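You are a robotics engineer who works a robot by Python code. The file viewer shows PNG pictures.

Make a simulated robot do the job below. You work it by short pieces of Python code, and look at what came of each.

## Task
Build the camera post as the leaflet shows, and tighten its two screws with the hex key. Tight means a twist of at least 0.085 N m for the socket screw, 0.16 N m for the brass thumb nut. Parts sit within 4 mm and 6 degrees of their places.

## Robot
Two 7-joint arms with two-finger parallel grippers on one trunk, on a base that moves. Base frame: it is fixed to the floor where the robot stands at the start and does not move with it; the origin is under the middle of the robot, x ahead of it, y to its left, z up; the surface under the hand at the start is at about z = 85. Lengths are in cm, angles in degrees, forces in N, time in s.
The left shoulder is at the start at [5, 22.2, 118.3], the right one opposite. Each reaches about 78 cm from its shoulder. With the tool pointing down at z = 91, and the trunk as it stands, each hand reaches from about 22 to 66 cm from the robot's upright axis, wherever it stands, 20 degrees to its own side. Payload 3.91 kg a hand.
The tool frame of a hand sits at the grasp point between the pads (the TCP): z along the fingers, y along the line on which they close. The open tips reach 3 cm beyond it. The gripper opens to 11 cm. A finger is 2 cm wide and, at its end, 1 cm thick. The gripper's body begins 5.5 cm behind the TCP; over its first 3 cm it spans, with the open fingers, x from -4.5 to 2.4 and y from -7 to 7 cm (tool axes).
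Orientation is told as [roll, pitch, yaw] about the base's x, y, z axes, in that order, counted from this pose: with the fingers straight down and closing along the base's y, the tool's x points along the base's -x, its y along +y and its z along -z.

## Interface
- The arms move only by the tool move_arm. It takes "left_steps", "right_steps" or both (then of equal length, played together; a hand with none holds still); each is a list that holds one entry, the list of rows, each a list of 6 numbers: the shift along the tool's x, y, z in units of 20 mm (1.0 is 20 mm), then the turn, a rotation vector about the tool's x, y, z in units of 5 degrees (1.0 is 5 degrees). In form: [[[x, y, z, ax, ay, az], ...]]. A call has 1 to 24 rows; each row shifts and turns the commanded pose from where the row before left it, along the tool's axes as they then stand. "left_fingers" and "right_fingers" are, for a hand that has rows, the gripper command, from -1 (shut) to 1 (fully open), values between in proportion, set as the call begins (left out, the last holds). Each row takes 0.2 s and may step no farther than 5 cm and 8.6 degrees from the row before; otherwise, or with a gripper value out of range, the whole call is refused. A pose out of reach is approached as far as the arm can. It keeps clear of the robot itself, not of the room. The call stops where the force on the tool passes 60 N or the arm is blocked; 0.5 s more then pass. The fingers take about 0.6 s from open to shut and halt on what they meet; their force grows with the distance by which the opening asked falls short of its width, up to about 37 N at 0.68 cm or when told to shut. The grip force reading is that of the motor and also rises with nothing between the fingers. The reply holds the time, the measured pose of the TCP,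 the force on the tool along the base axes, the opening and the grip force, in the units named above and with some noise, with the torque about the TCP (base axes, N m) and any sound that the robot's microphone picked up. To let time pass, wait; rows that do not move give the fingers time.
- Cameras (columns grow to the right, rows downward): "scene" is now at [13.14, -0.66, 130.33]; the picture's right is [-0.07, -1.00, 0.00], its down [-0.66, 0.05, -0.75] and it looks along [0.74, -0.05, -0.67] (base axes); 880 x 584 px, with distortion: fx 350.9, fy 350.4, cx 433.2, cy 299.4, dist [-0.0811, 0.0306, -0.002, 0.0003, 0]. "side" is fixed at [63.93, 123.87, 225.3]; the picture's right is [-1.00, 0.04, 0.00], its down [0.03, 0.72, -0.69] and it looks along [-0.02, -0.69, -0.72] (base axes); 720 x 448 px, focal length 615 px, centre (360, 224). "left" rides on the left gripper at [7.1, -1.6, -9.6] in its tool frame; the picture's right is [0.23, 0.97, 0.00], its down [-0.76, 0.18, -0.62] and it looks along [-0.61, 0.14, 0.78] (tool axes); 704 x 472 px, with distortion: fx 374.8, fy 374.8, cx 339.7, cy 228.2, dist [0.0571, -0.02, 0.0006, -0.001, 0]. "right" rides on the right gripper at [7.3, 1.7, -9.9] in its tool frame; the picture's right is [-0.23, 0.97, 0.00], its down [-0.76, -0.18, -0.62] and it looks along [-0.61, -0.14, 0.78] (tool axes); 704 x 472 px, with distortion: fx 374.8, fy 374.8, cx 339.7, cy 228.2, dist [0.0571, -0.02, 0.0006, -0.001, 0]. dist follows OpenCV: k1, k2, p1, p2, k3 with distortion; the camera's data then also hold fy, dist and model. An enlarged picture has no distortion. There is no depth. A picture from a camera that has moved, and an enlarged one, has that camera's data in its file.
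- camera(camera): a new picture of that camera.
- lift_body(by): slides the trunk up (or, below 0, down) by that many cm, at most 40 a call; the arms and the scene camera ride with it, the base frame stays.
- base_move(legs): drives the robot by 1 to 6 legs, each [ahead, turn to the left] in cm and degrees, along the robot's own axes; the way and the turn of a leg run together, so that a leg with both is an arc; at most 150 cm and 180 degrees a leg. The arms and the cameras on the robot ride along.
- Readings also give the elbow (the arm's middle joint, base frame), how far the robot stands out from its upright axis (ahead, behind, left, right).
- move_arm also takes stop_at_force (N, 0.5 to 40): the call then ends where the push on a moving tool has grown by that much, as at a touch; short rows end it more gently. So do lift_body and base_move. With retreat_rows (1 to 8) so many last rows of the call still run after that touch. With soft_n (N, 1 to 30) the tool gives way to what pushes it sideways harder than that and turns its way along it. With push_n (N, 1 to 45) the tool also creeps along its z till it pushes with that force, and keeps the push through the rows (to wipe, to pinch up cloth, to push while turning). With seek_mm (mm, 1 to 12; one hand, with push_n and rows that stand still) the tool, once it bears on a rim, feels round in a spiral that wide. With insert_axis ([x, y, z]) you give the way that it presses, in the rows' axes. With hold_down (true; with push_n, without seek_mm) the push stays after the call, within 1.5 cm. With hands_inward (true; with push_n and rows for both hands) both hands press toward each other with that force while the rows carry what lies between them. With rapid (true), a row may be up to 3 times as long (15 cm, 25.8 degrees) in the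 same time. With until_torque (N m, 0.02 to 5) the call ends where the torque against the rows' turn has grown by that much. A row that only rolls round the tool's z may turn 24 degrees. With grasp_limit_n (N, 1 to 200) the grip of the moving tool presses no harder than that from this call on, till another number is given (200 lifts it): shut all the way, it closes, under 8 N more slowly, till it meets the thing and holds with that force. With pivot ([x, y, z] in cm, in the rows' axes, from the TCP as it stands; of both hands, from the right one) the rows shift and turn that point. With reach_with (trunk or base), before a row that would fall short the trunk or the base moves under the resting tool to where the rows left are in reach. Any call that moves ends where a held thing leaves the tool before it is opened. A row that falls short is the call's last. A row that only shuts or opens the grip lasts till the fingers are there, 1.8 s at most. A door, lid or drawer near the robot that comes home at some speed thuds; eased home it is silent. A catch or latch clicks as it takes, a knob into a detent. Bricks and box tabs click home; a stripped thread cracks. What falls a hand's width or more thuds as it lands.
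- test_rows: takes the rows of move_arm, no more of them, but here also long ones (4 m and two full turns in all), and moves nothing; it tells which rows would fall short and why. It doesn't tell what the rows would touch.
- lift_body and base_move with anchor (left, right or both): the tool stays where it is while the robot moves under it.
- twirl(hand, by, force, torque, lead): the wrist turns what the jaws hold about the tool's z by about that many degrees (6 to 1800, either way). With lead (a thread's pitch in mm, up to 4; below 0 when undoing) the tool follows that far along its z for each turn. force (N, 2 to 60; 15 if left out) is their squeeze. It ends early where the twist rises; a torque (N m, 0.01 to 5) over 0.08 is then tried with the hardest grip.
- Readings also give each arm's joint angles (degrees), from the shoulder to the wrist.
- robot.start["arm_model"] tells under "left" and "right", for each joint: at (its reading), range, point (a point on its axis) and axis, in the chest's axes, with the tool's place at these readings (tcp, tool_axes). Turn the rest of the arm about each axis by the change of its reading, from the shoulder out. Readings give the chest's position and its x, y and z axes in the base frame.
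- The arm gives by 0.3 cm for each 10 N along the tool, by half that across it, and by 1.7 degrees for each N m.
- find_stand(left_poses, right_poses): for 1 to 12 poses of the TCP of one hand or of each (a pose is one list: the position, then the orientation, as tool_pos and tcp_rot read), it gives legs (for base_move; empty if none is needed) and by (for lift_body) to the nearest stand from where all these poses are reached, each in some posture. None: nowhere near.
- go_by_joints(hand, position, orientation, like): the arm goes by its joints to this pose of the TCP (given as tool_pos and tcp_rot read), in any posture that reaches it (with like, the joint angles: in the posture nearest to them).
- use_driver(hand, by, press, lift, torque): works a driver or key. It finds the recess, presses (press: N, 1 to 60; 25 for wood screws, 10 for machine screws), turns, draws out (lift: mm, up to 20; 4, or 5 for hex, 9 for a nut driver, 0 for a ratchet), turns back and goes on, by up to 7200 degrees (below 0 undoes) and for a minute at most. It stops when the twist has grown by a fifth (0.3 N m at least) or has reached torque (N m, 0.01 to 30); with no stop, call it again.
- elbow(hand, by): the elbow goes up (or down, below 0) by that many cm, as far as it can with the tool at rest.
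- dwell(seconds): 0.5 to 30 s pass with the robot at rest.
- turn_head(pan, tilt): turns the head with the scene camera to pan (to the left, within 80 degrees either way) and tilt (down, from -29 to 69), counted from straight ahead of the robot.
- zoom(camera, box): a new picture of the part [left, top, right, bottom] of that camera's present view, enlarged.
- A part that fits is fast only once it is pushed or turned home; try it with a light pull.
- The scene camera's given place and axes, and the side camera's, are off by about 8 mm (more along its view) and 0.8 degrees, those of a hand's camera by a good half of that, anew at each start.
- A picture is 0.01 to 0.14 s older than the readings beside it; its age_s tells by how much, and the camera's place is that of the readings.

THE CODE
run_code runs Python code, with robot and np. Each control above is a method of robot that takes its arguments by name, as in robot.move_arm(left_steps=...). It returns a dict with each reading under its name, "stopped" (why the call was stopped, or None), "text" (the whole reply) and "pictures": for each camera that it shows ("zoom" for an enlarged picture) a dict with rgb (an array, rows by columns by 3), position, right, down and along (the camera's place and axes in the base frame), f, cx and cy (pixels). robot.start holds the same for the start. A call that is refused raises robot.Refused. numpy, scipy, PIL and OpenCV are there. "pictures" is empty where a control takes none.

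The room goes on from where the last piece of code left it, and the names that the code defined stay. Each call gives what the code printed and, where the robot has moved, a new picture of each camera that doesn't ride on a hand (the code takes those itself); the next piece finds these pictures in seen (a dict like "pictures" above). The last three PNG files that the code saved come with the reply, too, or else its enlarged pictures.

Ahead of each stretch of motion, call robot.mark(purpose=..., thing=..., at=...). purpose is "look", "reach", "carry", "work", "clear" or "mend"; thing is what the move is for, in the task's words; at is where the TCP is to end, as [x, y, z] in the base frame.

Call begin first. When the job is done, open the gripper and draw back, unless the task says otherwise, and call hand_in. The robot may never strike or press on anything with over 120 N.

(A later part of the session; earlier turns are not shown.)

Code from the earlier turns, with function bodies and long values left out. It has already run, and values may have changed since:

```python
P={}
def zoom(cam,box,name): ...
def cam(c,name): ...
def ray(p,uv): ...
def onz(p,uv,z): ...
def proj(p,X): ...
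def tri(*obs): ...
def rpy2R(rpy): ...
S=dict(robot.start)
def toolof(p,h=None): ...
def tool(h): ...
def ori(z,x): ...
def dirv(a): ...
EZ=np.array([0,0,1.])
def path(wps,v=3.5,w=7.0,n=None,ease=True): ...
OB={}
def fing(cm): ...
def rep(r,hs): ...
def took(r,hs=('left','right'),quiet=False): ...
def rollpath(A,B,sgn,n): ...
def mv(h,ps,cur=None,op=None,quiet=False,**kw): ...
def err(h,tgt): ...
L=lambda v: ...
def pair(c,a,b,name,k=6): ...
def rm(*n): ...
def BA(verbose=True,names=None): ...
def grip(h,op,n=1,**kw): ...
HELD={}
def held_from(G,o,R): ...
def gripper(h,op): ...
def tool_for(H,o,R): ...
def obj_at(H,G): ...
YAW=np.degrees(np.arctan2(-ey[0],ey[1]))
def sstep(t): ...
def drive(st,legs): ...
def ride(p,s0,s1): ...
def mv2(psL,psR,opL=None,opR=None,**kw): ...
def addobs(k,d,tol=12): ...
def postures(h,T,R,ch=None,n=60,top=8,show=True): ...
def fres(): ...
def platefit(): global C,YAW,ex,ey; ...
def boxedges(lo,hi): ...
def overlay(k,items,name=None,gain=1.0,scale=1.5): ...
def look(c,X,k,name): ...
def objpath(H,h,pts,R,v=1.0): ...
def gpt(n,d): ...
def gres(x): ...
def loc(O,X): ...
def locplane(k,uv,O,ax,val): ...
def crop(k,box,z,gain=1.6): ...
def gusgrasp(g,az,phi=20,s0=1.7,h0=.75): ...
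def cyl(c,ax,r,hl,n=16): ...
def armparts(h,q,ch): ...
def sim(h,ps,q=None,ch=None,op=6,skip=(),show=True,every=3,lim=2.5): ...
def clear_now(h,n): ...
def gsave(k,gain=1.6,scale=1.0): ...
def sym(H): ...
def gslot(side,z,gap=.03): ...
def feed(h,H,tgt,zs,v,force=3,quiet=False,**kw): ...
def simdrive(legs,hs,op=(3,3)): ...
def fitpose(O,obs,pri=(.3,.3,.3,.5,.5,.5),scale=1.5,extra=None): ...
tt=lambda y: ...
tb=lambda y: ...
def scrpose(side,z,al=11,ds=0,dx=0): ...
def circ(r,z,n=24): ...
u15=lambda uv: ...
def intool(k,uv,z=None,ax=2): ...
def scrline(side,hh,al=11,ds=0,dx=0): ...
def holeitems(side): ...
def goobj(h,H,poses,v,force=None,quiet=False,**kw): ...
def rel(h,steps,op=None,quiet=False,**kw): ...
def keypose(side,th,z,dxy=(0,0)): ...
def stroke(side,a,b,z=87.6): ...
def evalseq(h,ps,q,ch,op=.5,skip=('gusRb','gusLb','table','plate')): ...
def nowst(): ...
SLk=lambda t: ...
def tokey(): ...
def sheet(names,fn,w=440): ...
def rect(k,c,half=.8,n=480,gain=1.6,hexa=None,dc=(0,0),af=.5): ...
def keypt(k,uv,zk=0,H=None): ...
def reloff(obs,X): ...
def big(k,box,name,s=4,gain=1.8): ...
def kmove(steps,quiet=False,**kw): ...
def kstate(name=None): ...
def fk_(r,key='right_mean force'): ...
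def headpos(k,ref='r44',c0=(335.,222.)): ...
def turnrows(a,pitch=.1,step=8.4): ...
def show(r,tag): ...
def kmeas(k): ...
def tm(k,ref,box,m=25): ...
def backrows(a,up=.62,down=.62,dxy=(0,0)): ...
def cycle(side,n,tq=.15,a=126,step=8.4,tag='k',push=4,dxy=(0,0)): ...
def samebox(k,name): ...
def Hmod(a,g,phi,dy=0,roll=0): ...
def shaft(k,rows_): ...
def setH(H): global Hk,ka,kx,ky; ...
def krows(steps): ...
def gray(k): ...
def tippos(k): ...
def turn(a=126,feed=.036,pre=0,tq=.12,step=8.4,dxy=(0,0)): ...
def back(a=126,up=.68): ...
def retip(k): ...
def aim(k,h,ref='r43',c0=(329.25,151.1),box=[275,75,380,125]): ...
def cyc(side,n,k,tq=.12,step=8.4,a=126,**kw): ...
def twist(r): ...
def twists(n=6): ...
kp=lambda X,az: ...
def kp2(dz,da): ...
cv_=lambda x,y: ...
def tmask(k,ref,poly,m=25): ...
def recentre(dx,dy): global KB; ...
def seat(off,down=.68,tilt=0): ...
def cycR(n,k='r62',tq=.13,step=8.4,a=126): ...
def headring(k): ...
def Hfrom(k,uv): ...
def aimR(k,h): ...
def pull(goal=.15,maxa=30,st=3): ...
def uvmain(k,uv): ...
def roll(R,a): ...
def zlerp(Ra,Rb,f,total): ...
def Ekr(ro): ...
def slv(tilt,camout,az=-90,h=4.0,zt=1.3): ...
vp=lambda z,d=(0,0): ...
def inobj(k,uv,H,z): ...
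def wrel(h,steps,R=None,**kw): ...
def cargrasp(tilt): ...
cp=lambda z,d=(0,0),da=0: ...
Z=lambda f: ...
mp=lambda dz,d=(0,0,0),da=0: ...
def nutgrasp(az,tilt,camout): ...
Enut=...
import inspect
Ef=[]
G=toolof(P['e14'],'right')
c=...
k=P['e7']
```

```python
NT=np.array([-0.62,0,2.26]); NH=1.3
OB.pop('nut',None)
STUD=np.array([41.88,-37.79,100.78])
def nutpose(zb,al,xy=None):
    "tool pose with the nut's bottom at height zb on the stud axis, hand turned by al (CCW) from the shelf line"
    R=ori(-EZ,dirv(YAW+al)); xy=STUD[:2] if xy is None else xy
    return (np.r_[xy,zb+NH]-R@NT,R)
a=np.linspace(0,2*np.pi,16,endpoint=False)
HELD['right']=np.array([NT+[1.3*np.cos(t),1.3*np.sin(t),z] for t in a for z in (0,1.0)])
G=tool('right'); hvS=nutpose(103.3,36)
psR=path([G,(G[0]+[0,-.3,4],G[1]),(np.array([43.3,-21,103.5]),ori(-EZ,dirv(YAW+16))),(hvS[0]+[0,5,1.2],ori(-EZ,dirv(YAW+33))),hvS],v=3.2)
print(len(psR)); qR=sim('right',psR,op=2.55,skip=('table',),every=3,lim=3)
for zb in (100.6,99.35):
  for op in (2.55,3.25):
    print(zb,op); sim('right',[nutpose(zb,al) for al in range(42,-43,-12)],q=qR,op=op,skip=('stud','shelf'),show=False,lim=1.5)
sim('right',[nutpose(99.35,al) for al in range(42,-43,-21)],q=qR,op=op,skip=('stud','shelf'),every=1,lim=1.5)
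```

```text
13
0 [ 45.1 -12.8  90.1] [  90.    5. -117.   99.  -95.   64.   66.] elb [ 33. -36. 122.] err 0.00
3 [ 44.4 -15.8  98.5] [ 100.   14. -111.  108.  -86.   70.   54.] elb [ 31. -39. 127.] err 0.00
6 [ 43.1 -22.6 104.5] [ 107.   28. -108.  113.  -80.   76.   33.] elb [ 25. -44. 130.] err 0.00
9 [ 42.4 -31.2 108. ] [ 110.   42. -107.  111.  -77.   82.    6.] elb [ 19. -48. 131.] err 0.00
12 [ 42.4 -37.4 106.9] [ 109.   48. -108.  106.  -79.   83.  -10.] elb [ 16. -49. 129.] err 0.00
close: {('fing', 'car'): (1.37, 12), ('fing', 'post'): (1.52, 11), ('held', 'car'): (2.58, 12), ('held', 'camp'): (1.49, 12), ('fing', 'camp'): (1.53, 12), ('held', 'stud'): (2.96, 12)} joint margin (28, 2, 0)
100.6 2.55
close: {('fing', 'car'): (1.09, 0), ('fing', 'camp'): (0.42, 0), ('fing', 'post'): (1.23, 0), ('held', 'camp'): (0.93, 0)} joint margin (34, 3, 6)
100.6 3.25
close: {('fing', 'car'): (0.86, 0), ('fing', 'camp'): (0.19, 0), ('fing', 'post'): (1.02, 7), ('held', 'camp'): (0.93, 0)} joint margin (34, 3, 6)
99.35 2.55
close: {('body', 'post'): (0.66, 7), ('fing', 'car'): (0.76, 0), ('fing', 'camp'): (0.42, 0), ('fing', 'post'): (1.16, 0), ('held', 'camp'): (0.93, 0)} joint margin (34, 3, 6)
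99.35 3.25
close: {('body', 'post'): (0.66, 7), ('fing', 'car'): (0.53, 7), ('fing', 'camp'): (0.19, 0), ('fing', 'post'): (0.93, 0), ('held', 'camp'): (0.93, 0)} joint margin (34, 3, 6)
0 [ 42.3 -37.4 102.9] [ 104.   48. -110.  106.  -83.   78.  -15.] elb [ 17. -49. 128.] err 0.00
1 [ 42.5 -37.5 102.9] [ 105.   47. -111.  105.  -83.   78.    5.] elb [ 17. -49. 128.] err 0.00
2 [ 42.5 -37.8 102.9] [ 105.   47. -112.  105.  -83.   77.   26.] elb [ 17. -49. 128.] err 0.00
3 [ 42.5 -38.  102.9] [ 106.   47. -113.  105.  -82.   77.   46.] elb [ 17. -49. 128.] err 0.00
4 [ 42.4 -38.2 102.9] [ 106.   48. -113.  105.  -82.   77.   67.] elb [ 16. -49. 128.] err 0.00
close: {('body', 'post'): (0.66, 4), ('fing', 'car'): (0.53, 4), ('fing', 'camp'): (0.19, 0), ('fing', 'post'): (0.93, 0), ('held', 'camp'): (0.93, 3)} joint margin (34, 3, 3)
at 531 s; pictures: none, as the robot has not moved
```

```python
robot.mark(purpose='carry',thing='brass thumb nut',at=L(hvS[0]))
r=mv('right',psR,cur=G)
print(err('right',hvS))
cam('right','e16'); zoom('right',[260,80,440,250],'e17'); look('scene',STUD+[0,0,1.5],5,'e18')
```

```text
right pos [42.26, -37.36, 106.84] F [-0.5, -0.4, -0.4] M [-0.01, 0.02, -0.04] open 2.53 grip 17.6 q [107.8, 48.4, -107.5, 105.8, -79.7, 82.8, -10.1] elb [16.06, -49.16, 129.1]
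t 534.1 stopped None chest [13.13, 0.79, 123.21] {"right joints allow a turn about the tool's z of": [180.0, -160.0], 'stops so far': 1}
(array([-0.3 , -0.04, -0.01]), array([ 0.22, -0.02,  0.15]))
at 534 s; pictures: scene, side, e16.png, e17.png, e18.png
```

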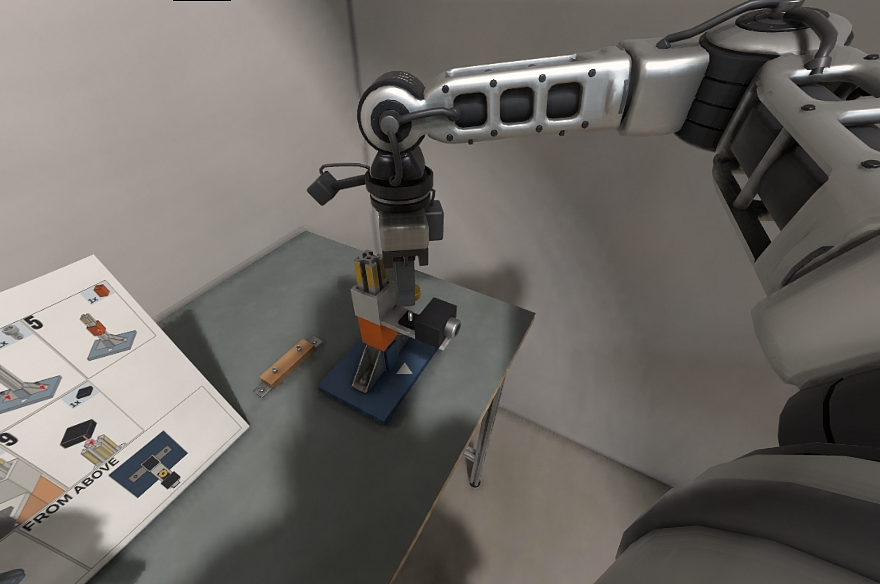

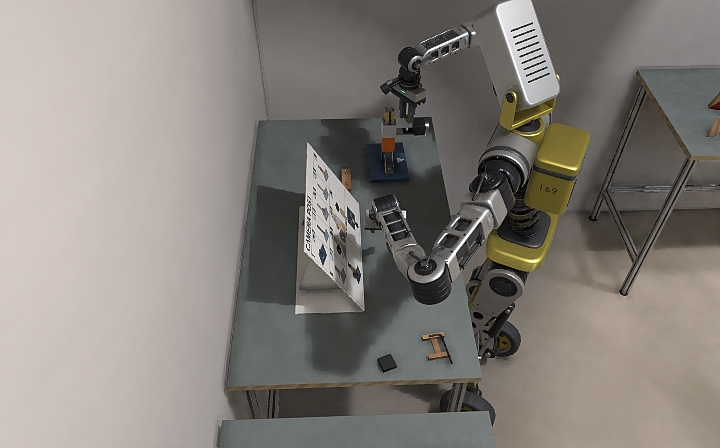

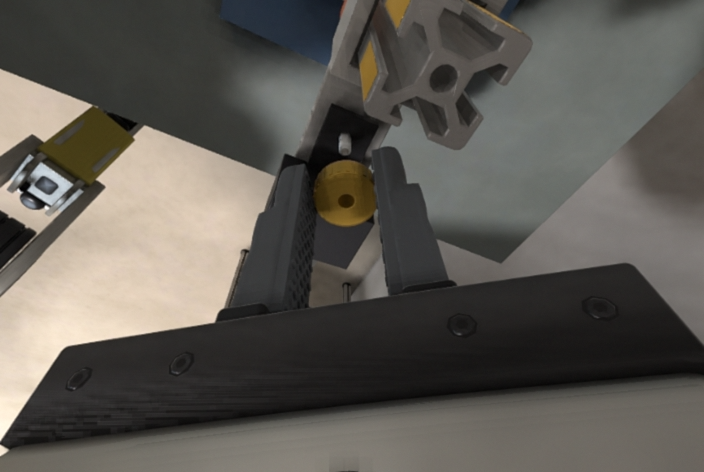

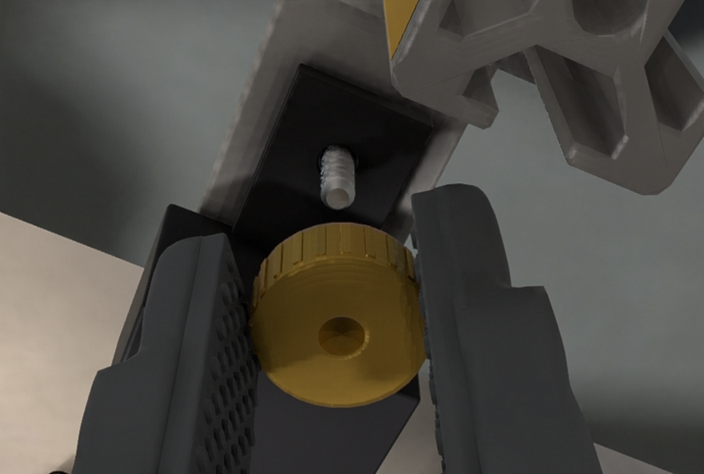

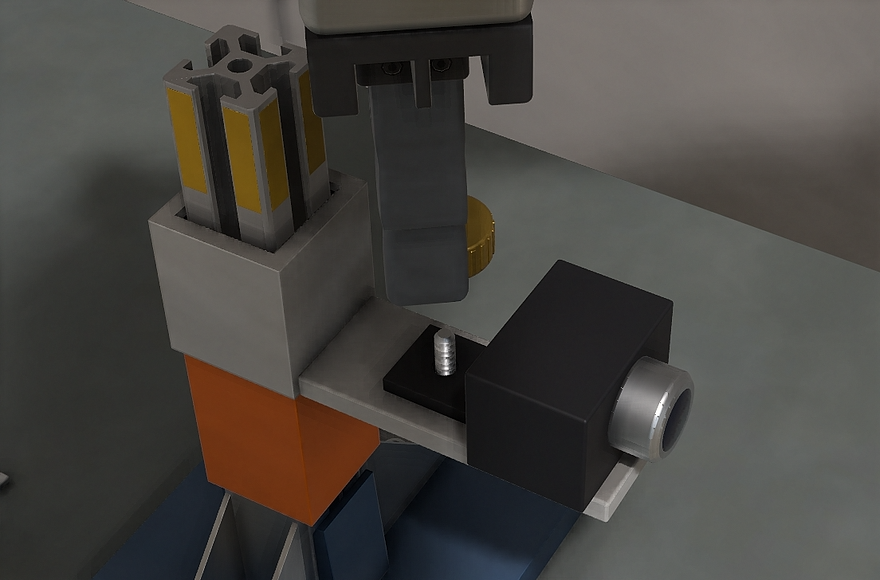

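```python
zoom('right',[305,120,385,230],'e19'); look('scene',STUD+[-0.3,0,1.6],8,'e20')
```

```text
at 534 s; pictures: e19.png, e20.png
```

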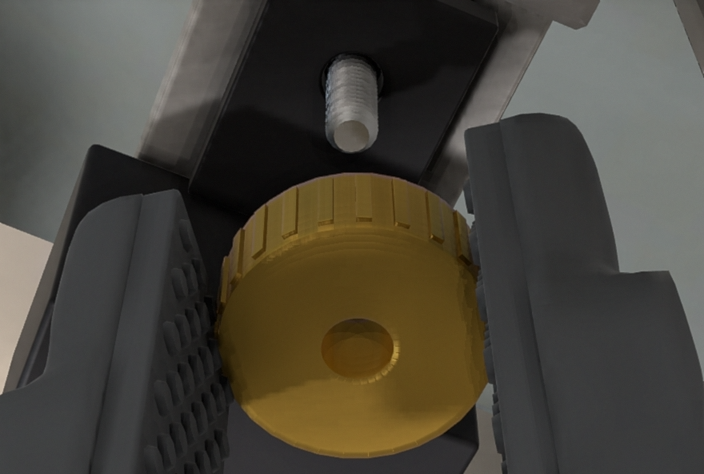

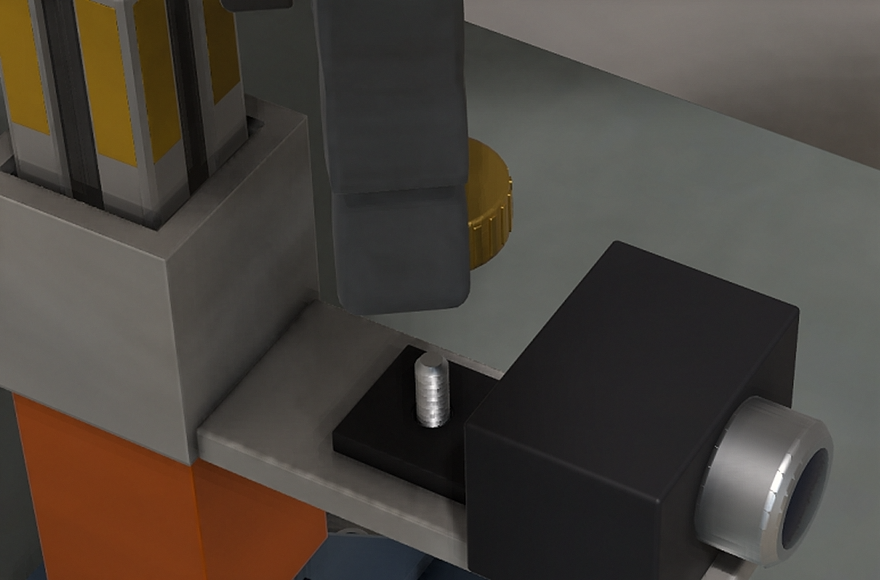

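```python
G=toolof(P['e16'],'right'); print(G[0].round(2))
k=P['e19']
X,res=tri((k,(352,135)),(P['e20'],(431,359))); print('stud tip',X.round(2),res)
nt=G[0]+G[1]@NT; print('nut top',nt.round(2), proj(k,nt) if True else '')
for z in (100.6,100.75,100.9): 
    s=onz(k,(352,135),z); print(z,s.round(2),(s-nt).round(2),(G[1].T@(s-nt)).round(2))
print('base',onz(k,(352,80),99.35).round(2))
# scene: right edge of nut
ks=P['e20']; a=np.linspace(0,2*np.pi,200)
uv=np.array([proj(ks,nt+G[1]@np.array([1.33*np.cos(t),1.33*np.sin(t),0.1])) for t in a]).reshape(-1,2); i=uv[:,0].argmax(); print('nut right edge model',uv[i].round(1),'seen (514,200)')
for z in (100.6,100.75,100.9): print(z,np.round(proj(ks,onz(k,(352,135),z)),1),'seen (431,359)')
print('px/cm',np.round(np.array(proj(ks,nt+G[1]@np.array([-1,0,0])))-np.array(proj(ks,nt)),1))
En=[(NT+[1.3*np.cos(t),1.3*np.sin(t),z],NT+[1.3*np.cos(t+.26),1.3*np.sin(t+.26),z]) for t in np.arange(0,6.28,.26) for z in (0,1.0)]
overlay('e20',[(G,En,(255,0,0))],gain=1.3); overlay('e19',[(G,En,(255,0,0))],gain=1.3)
```

```text
[ 42.07 -37.45 106.85]
stud tip [ 41.8  -37.68 100.75] [0.002, 0.002]
nut top [ 41.58 -37.82 104.58] [[357.756 347.516]]
100.6 [ 41.74 -37.71 100.6 ] [ 0.15  0.11 -3.98] [0.18 0.02 3.98]
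100.75 [ 41.8  -37.68 100.75] [ 0.22  0.15 -3.83] [0.25 0.03 3.83]
100.9 [ 41.87 -37.64 100.9 ] [ 0.29  0.18 -3.68] [0.33 0.05 3.68]
base [ 41.81 -37.68  99.35]
nut right edge model [518.3 192.9] seen (514,200)
100.6 [[435.4 365.5]] seen (431,359)
100.75 [[430.7 359. ]] seen (431,359)
100.9 [[426.  352.5]] seen (431,359)
px/cm [[60.5 -5.1]]
at 534 s; pictures: e20_o.png, e19_o.png
```

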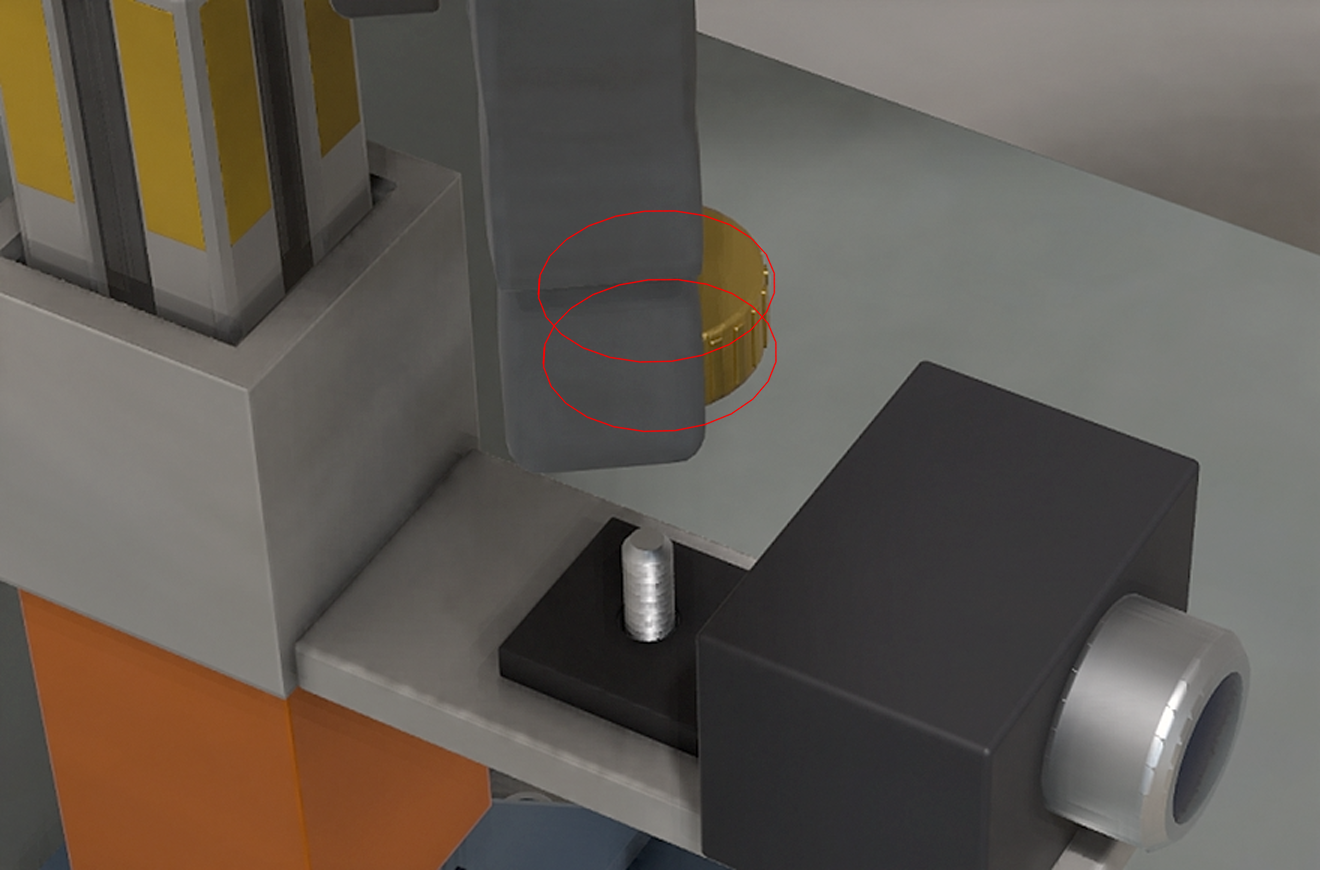

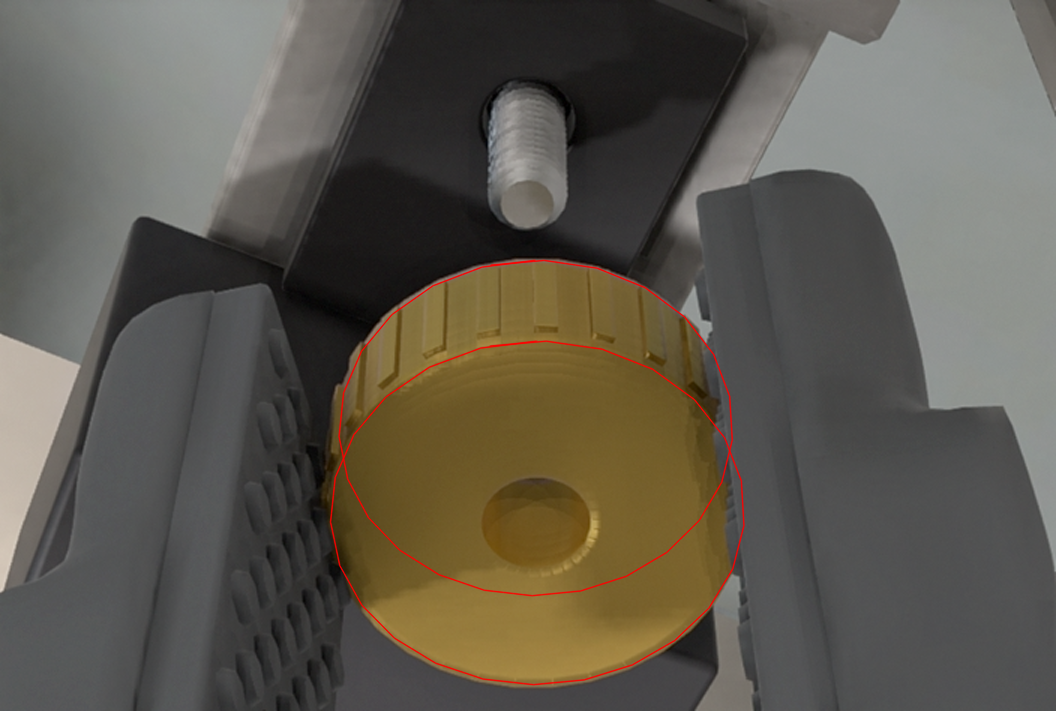

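```python
robot.mark(purpose='carry',thing='brass thumb nut',at=L(G[0]+G[1]@np.array([.19,.02,2.9])))
r=rel('right',[[.13,.015,.8],[.06,.005,.9],[0,0,.45]])
z0=S['right_tool_pos'][2] if 'right_tool_pos' in S else None
r=rel('right',[[0,0,.15]]*9,stop_at_force=3)
cam('right','e21'); G2=toolof(P['e21'],'right'); print(G2[0].round(2), (G2[0]+G2[1]@NT).round(2))
zoom('right',[305,120,385,230],'e22'); look('scene',STUD+[-0.3,0,1.6],8,'e23')
```

```text
right pos [42.41, -37.13, 104.77] F [-0.6, 0.2, -1.2] M [0.03, 0.0, 0.02] open 2.53 grip 17.6 q [105.3, 48.0, -108.4, 105.9, -82.0, 80.4, -9.5] elb [16.29, -49.14, 128.15]
t 535.1 stopped None chest [13.12, 0.79, 123.21] {"right joints allow a turn about the tool's z of": [180.0, -160.0], 'stops so far': 1}
right pos [42.35, -37.25, 103.52] F [-0.5, 0.5, 0.4] M [-0.03, -0.04, -0.02] open 2.53 grip 17.3 q [103.7, 47.9, -109.0, 106.0, -83.5, 78.9, -9.1] elb [16.3, -49.13, 127.49]
t 537.4 stopped None chest [13.12, 0.79, 123.21] {"right joints allow a turn about the tool's z of": [180.0, -160.0], 'stops so far': 1}
[ 42.5  -37.31 103.54] [ 42.02 -37.69 101.27]
at 537 s; pictures: scene, side, e21.png, e22.png, e23.png
```

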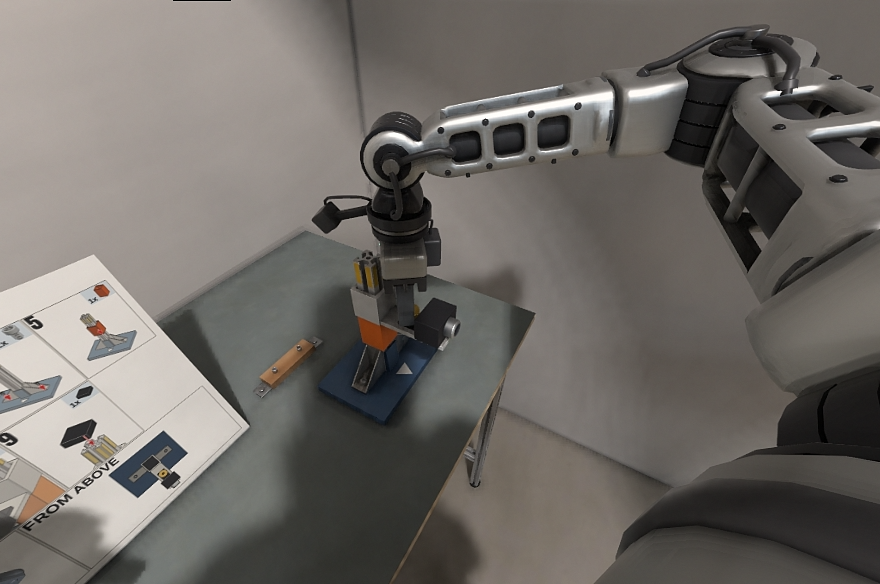

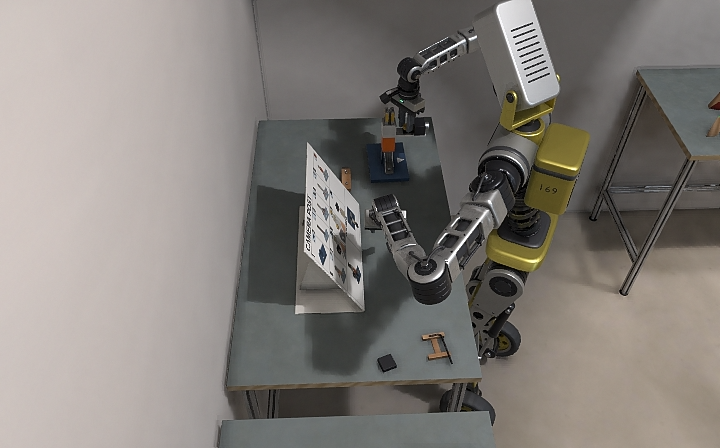

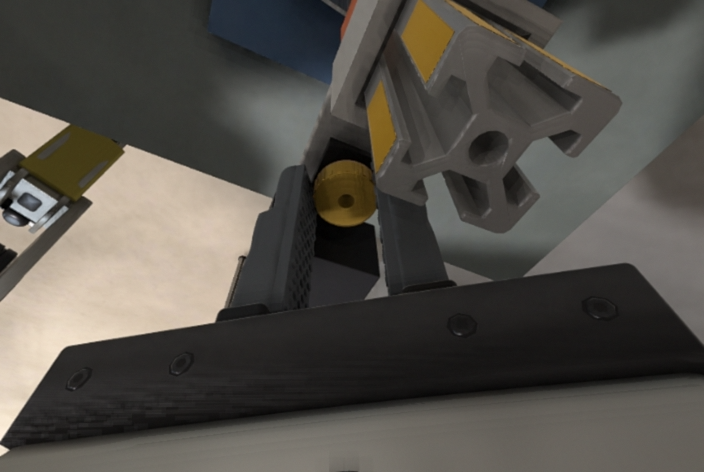

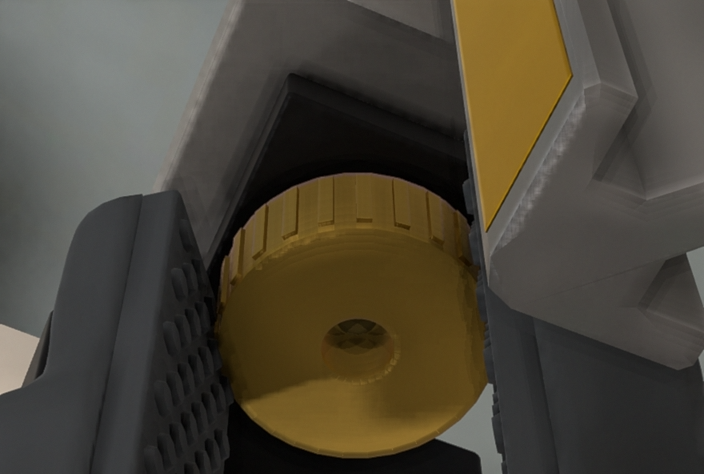

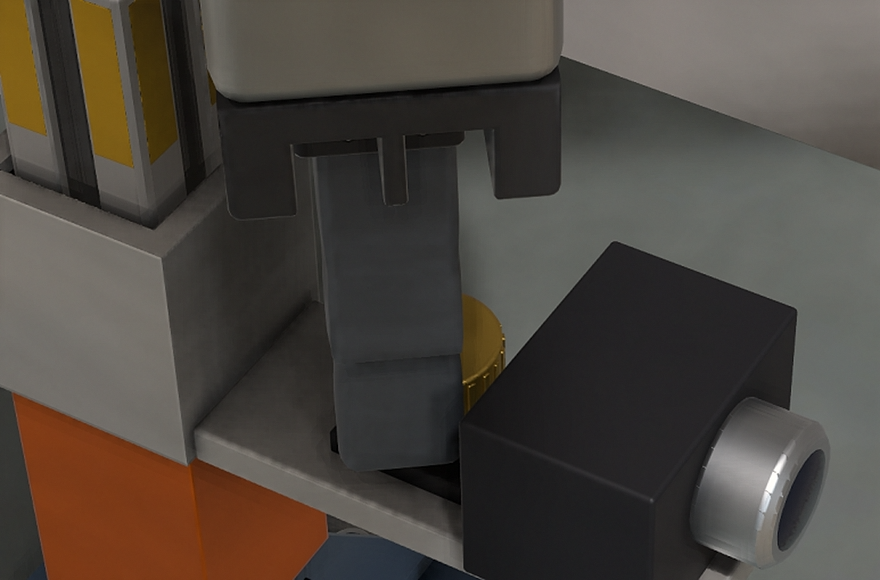

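```python
r=rel('right',[[0,0,.1]]*7,stop_at_force=3)
cam('right','e24'); G2=toolof(P['e24'],'right'); print(G2[0].round(2), (G2[0]+G2[1]@NT).round(2))
zoom('right',[305,120,385,230],'e25'); look('scene',STUD+[-0.3,0,1.6],8,'e26'); look('side',STUD+[0,0,0],10,'e27')
print(r['text'])
```

```text
right pos [42.35, -37.26, 103.5] F [-1.0, -0.3, -0.3] M [-0.04, -0.05, 0.07] open 2.53 grip 17.1 q [103.7, 47.9, -109.0, 106.0, -83.6, 78.9, -9.1] elb [16.3, -49.13, 127.49]
t 538.6 stopped stopped in row 4 (right hand): the force on the tool changed by as much as was asked; the commanded pose now lies on the row's line, as far along as the tool got chest [13.12, 0.8, 123.2] {"right joints allow a turn about the tool's z of": [180.0, -160.0], 'stops so far': 1, 'stopped in row 4 (right hand)': "the force on the tool changed by as much as was asked; the commanded pose now lies on the row's line, as far along as the tool got"}
[ 42.51 -37.33 103.53] [ 42.03 -37.71 101.27]
time: 538.6
left_tool_pos: [52.09, 5.98, 99.0]
left_tcp_rot: [-0.2, -28.3, -94.7]
left_wrist_force: [0.2, -0.6, -0.5]
left_ft_torque: [0.01, 0.04, 0.01]
left_opening: 5.52
left_grasp_force: 0.1
left_joint angles: [61.6, 83.5, -78.1, 134.4, 85.7, -53.7, -19.7]
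left_elbow: [45.59, 42.19, 121.24]
right_tool_pos: [42.35, -37.26, 103.5]
right_tcp_rot: [0.2, 0.3, -142.1]
right_wrist_force: [-1.0, -0.3, -0.3]
right_ft_torque: [-0.04, -0.05, 0.07]
right_opening: 2.53
right_grasp_force: 17.1
right_joint angles: [103.7, 47.9, -109.0, 106.0, -83.6, 78.9, -9.1]
right_elbow: [16.3, -49.13, 127.49]
right joints allow a turn about the tool's z of: [180.0, -160.0]
trunk travel left (down, up): [-47.4, 0.9]
robot x, y, heading: [13.42, 1.14, -27.1]
stands out: [50.5, 29.3, 57.9, 49.9]
chest position: [13.12, 0.8, 123.2]
chest axes: [[0.8897, -0.4566, 0.0], [0.4566, 0.8897, 0.0], [0.0, 0.0, 1.0]]
head pan, tilt: [-32.1, 41.9]
stops so far: 1
stopped in row 4 (right hand): the force on the tool changed by as much as was asked; the commanded pose now lies on the row's line, as far along as the tool got
at 539 s; pictures: scene, side, e25.png, e26.png, e27.png
```

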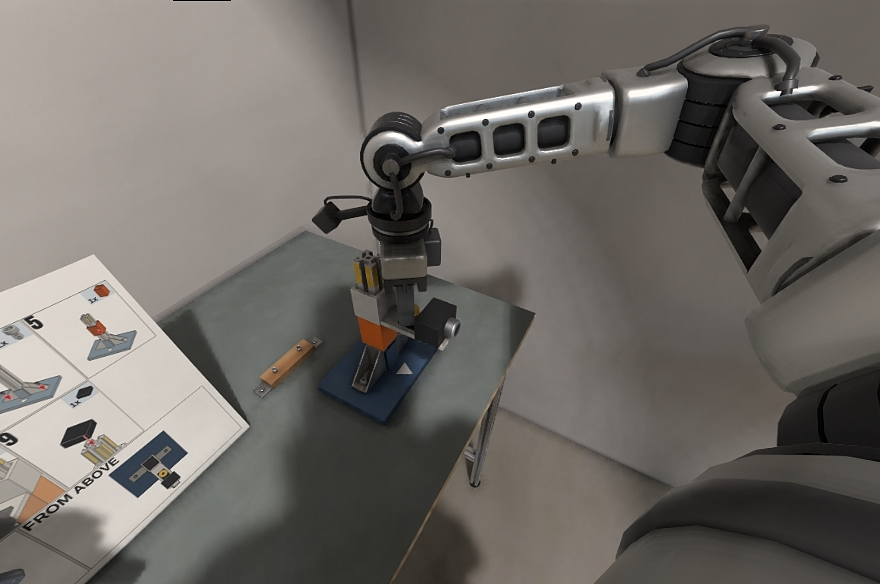

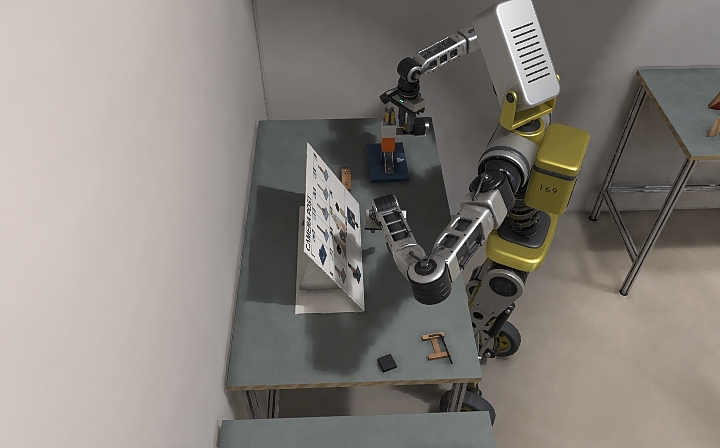

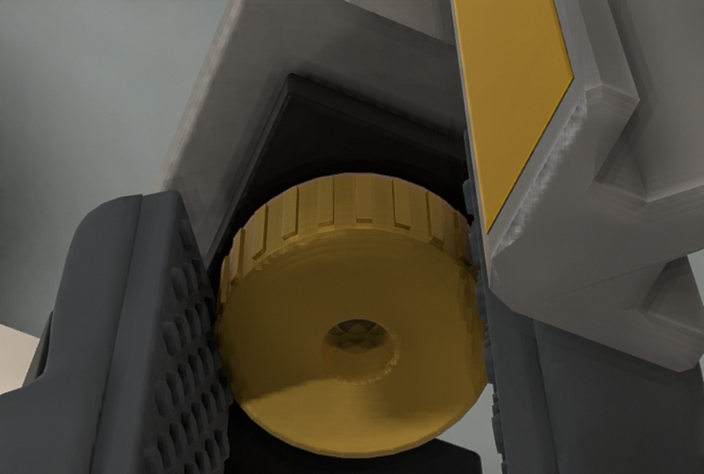

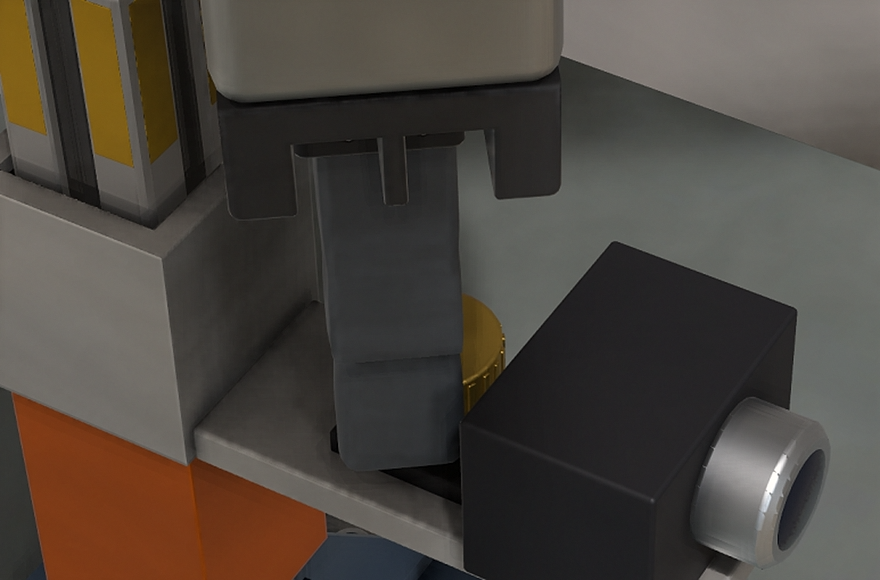

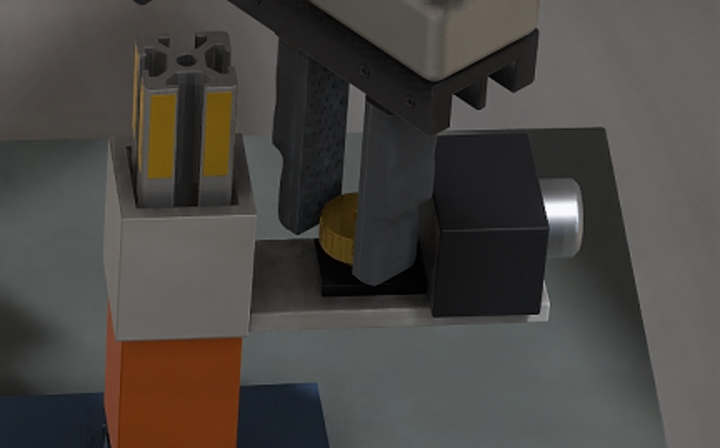

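```python
PV=[-0.62,0,0]
robot.mark(purpose='work',thing='brass thumb nut',at=L(nutpose(99.9,-40)[0]))
def st(tag,r):
    R=rpy2R(r['right_tcp_rot']); T=np.array(r['right_tool_pos']); al=np.degrees(np.arctan2(R[1,0],R[0,0]))-YAW
    print(tag,'t',r['time'],'al %.1f'%al,'axis',(T+R@NT).round(2),'F',r['right_wrist_force'],'M',r['right_ft_torque'],'op',r['right_opening'],'g',r['right_grasp_force'],r.get('right_mean force',''),(r['stopped'] or '')[:90],[l for l in r['text'].split('\n') if 'sound' in l or 'heard' in l or 'click' in l])
    return al
r=rel('right',[[0,0,.1,0,0,4]]+[[0,0,.006,0,0,9]]*8,quiet=True,pivot=PV,until_torque=0.2)
st('stroke',r)
cam('right','f1'); look('scene',STUD+[-0.3,0,1.6],8,'f2'); look('side',STUD+[0,0,0],10,'f3')
```

```text
stroke t 540.8 al -40.0 axis [ 41.82 -37.56 101.09] F [-1.4, 1.3, 2.6] M [0.05, 0.07, 0.03] op 2.53 g 18.0   []
at 541 s; pictures: scene, side, f1.png, f2.png, f3.png
```

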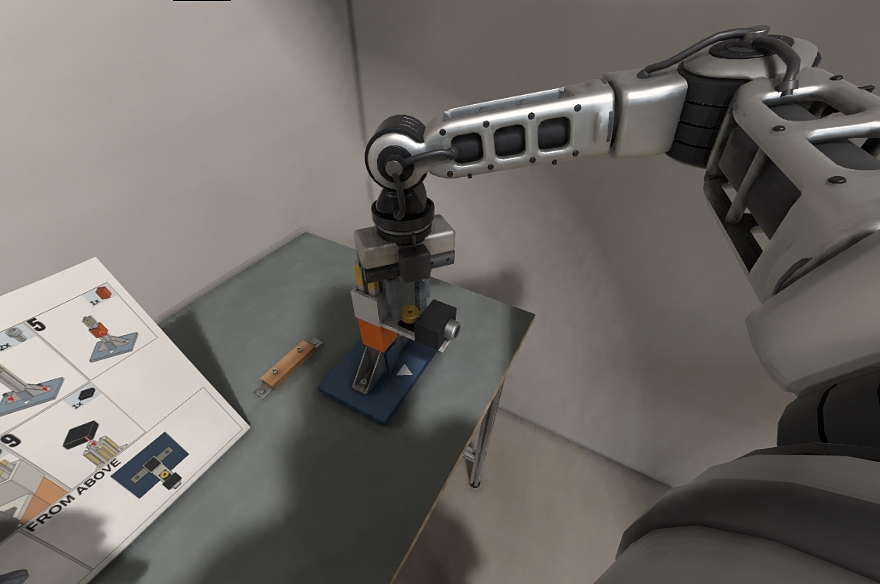

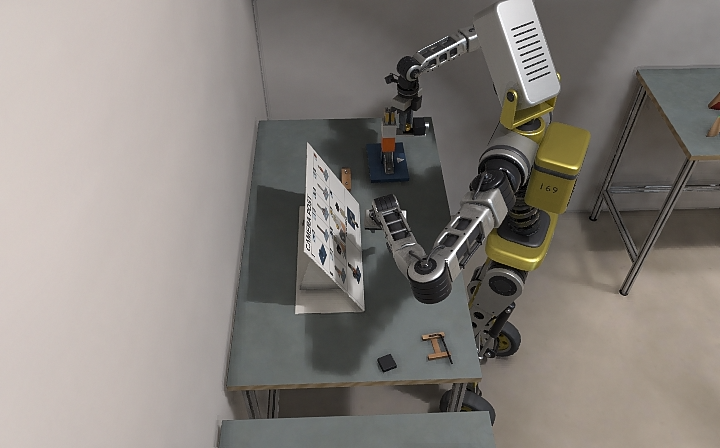

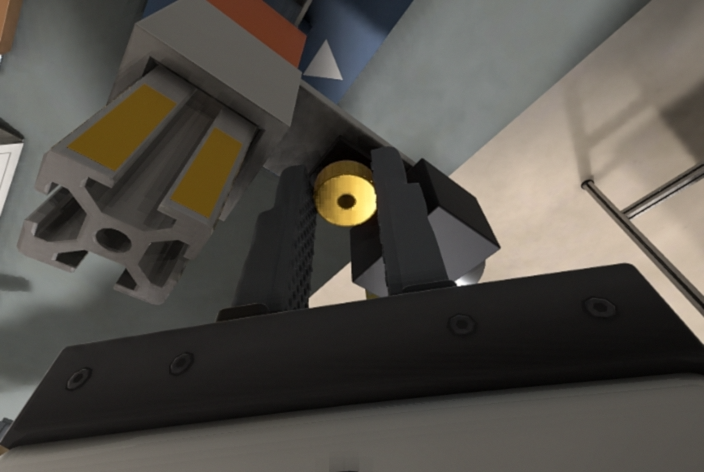

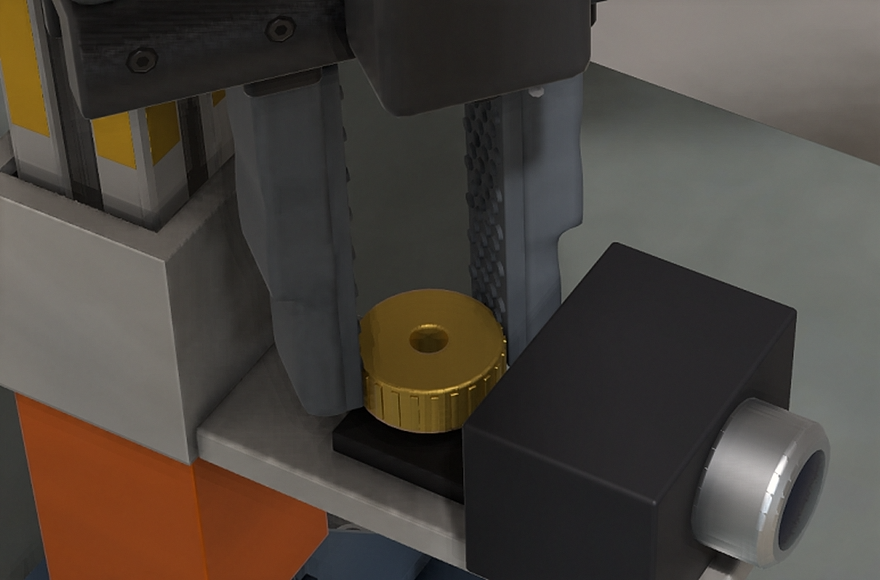

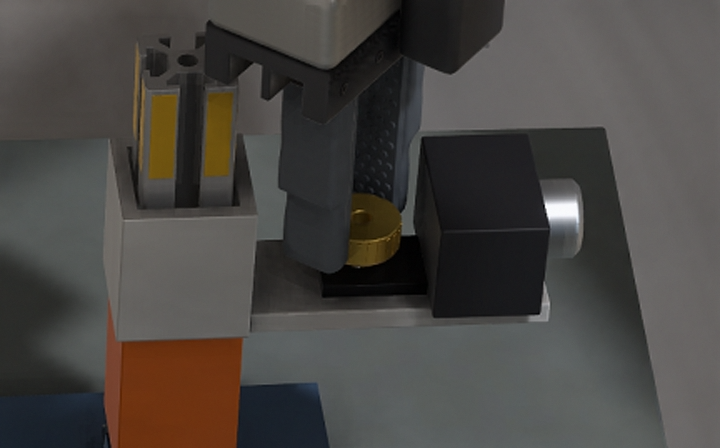

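```python
TURN=[76.]
def back(deg=80,dx=0,dy=0,dz=0):
    n=int(np.ceil(deg/21))
    return rel('right',[[0]*6]+[[dx/n,dy/n,dz/n,0,0,-deg/n]]*n,op=3.2,quiet=True,pivot=PV)
def fwd(deg=80,dz=.03,tq=.12,n=5,**kw):
    return rel('right',[[0]*6]+[[0,0,dz/n,0,0,deg/n]]*n,op=0,quiet=True,pivot=PV,until_torque=tq,**kw)
for i in range(4):
    r=back(); a0=st('back',r)
    if r['stopped']: break
    r=fwd(); a1=st('fwd ',r); TURN.append(a0-a1)
    if r['stopped'] or np.linalg.norm(r['right_wrist_force'])>9: break
print(sum(TURN))
cam('right','f4'); look('scene',STUD+[-0.3,0,1.6],8,'f5'); look('side',STUD+[0,0,0],10,'f6')
```

```text
Traceback (most recent call last):
  File "code216", line 8, in <module>
    r=back(); a0=st('back',r)
  File "code216", line 4, in back
    return rel('right',[[0]*6]+[[dx/n,dy/n,dz/n,0,0,-deg/n]]*n,op=3.2,quiet=True,pivot=PV)
  File "code76", line 6, in rel
    return took(robot.move_arm(**{h+'_steps':[rw]},**kw),[h],quiet)
                ~~~~~~~~~~~~~~^^^^^^^^^^^^^^^^^^^^^^^^^^
Refused: row 2 steps farther than a row can; nothing moved
at 541 s; pictures: scene, side
```

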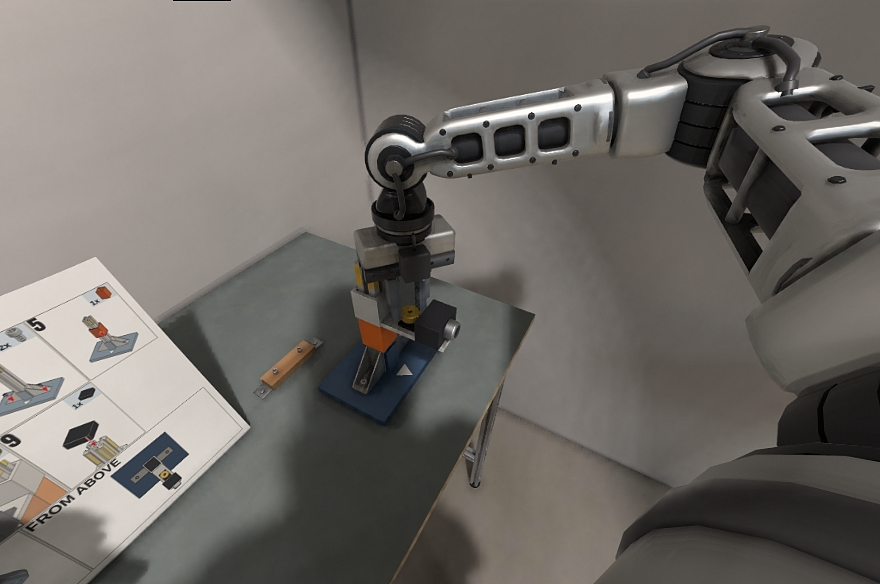

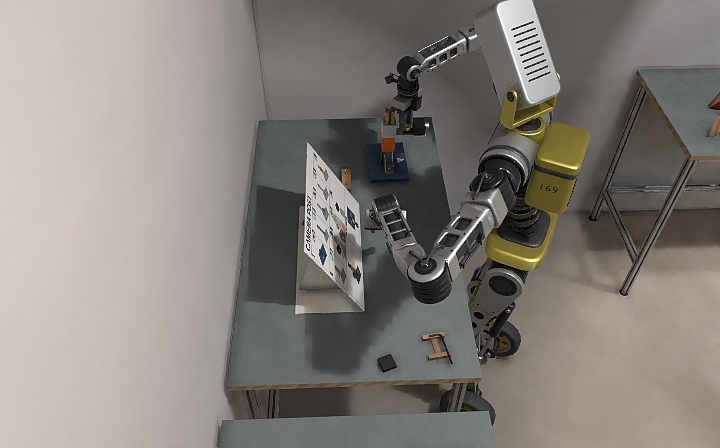

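```python
NB=[5]
def back(deg=80,dx=0,dy=0,dz=0):
    while True:
        n=int(np.ceil(NB[0]*deg/80))
        try: return rel('right',[[0]*6]+[[dx/n,dy/n,dz/n,0,0,-deg/n]]*n,op=3.2,quiet=True,pivot=PV)
        except robot.Refused as e:
            if 'farther' not in str(e) or NB[0]>=10: raise
            NB[0]+=1
NF=[6]
def fwd(deg=80,dz=.03,tq=.12,**kw):
    while True:
        n=int(np.ceil(NF[0]*deg/80))
        try: return rel('right',[[0]*6]+[[0,0,dz/n,0,0,deg/n]]*n,op=0,quiet=True,pivot=PV,until_torque=tq,**kw)
        except robot.Refused as e:
            if 'farther' not in str(e) or NF[0]>=10: raise
            NF[0]+=1
for i in range(4):
    r=back(); a0=st('back',r)
    if r['stopped']: break
    r=fwd(); a1=st('fwd ',r); TURN.append(a0-a1)
    if r['stopped'] or np.linalg.norm(r['right_wrist_force'])>9: break
print(sum(TURN),NB,NF)
cam('right','f4'); look('scene',STUD+[-0.3,0,1.6],8,'f5'); look('side',STUD+[0,0,0],10,'f6')
```

```text
back t 542.7 al 40.1 axis [ 41.95 -37.57 100.79] F [1.0, -0.2, 1.1] M [-0.04, -0.02, 0.02] op 3.15 g 0.2   []
fwd  t 544.7 al -40.0 axis [ 41.91 -37.7  100.98] F [-0.3, -2.4, 3.6] M [0.09, -0.04, -0.03] op 2.48 g 17.2   []
back t 546.6 al 39.8 axis [ 41.94 -37.68 100.94] F [-0.1, 0.2, 0.6] M [-0.03, -0.01, 0.02] op 3.14 g 0.1   []
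fwd  t 548.8 al -40.3 axis [ 41.94 -37.74 100.87] F [-0.4, -1.7, 2.8] M [0.06, -0.02, 0.01] op 2.51 g 17.9   []
back t 551.1 al 40.2 axis [ 41.96 -37.66 100.82] F [-0.2, 0.2, -0.2] M [-0.01, 0.0, -0.02] op 3.2 g 0.0   []
fwd  t 553.1 al -40.0 axis [ 41.81 -37.65 100.79] F [0.6, -0.9, 2.3] M [-0.01, -0.06, 0.04] op 2.53 g 18.0   []
back t 554.8 al 40.5 axis [ 41.99 -37.64 100.7 ] F [0.7, -1.1, 0.2] M [0.02, 0.01, -0.01] op 3.21 g 0.0   []
fwd  t 556.9 al -40.2 axis [ 42.05 -37.61 100.72] F [-1.2, -1.6, 2.2] M [0.05, 0.02, 0.01] op 2.43 g 17.1   []
397.1 [5] [6]
at 557 s; pictures: scene, side, f4.png, f5.png, f6.png
```

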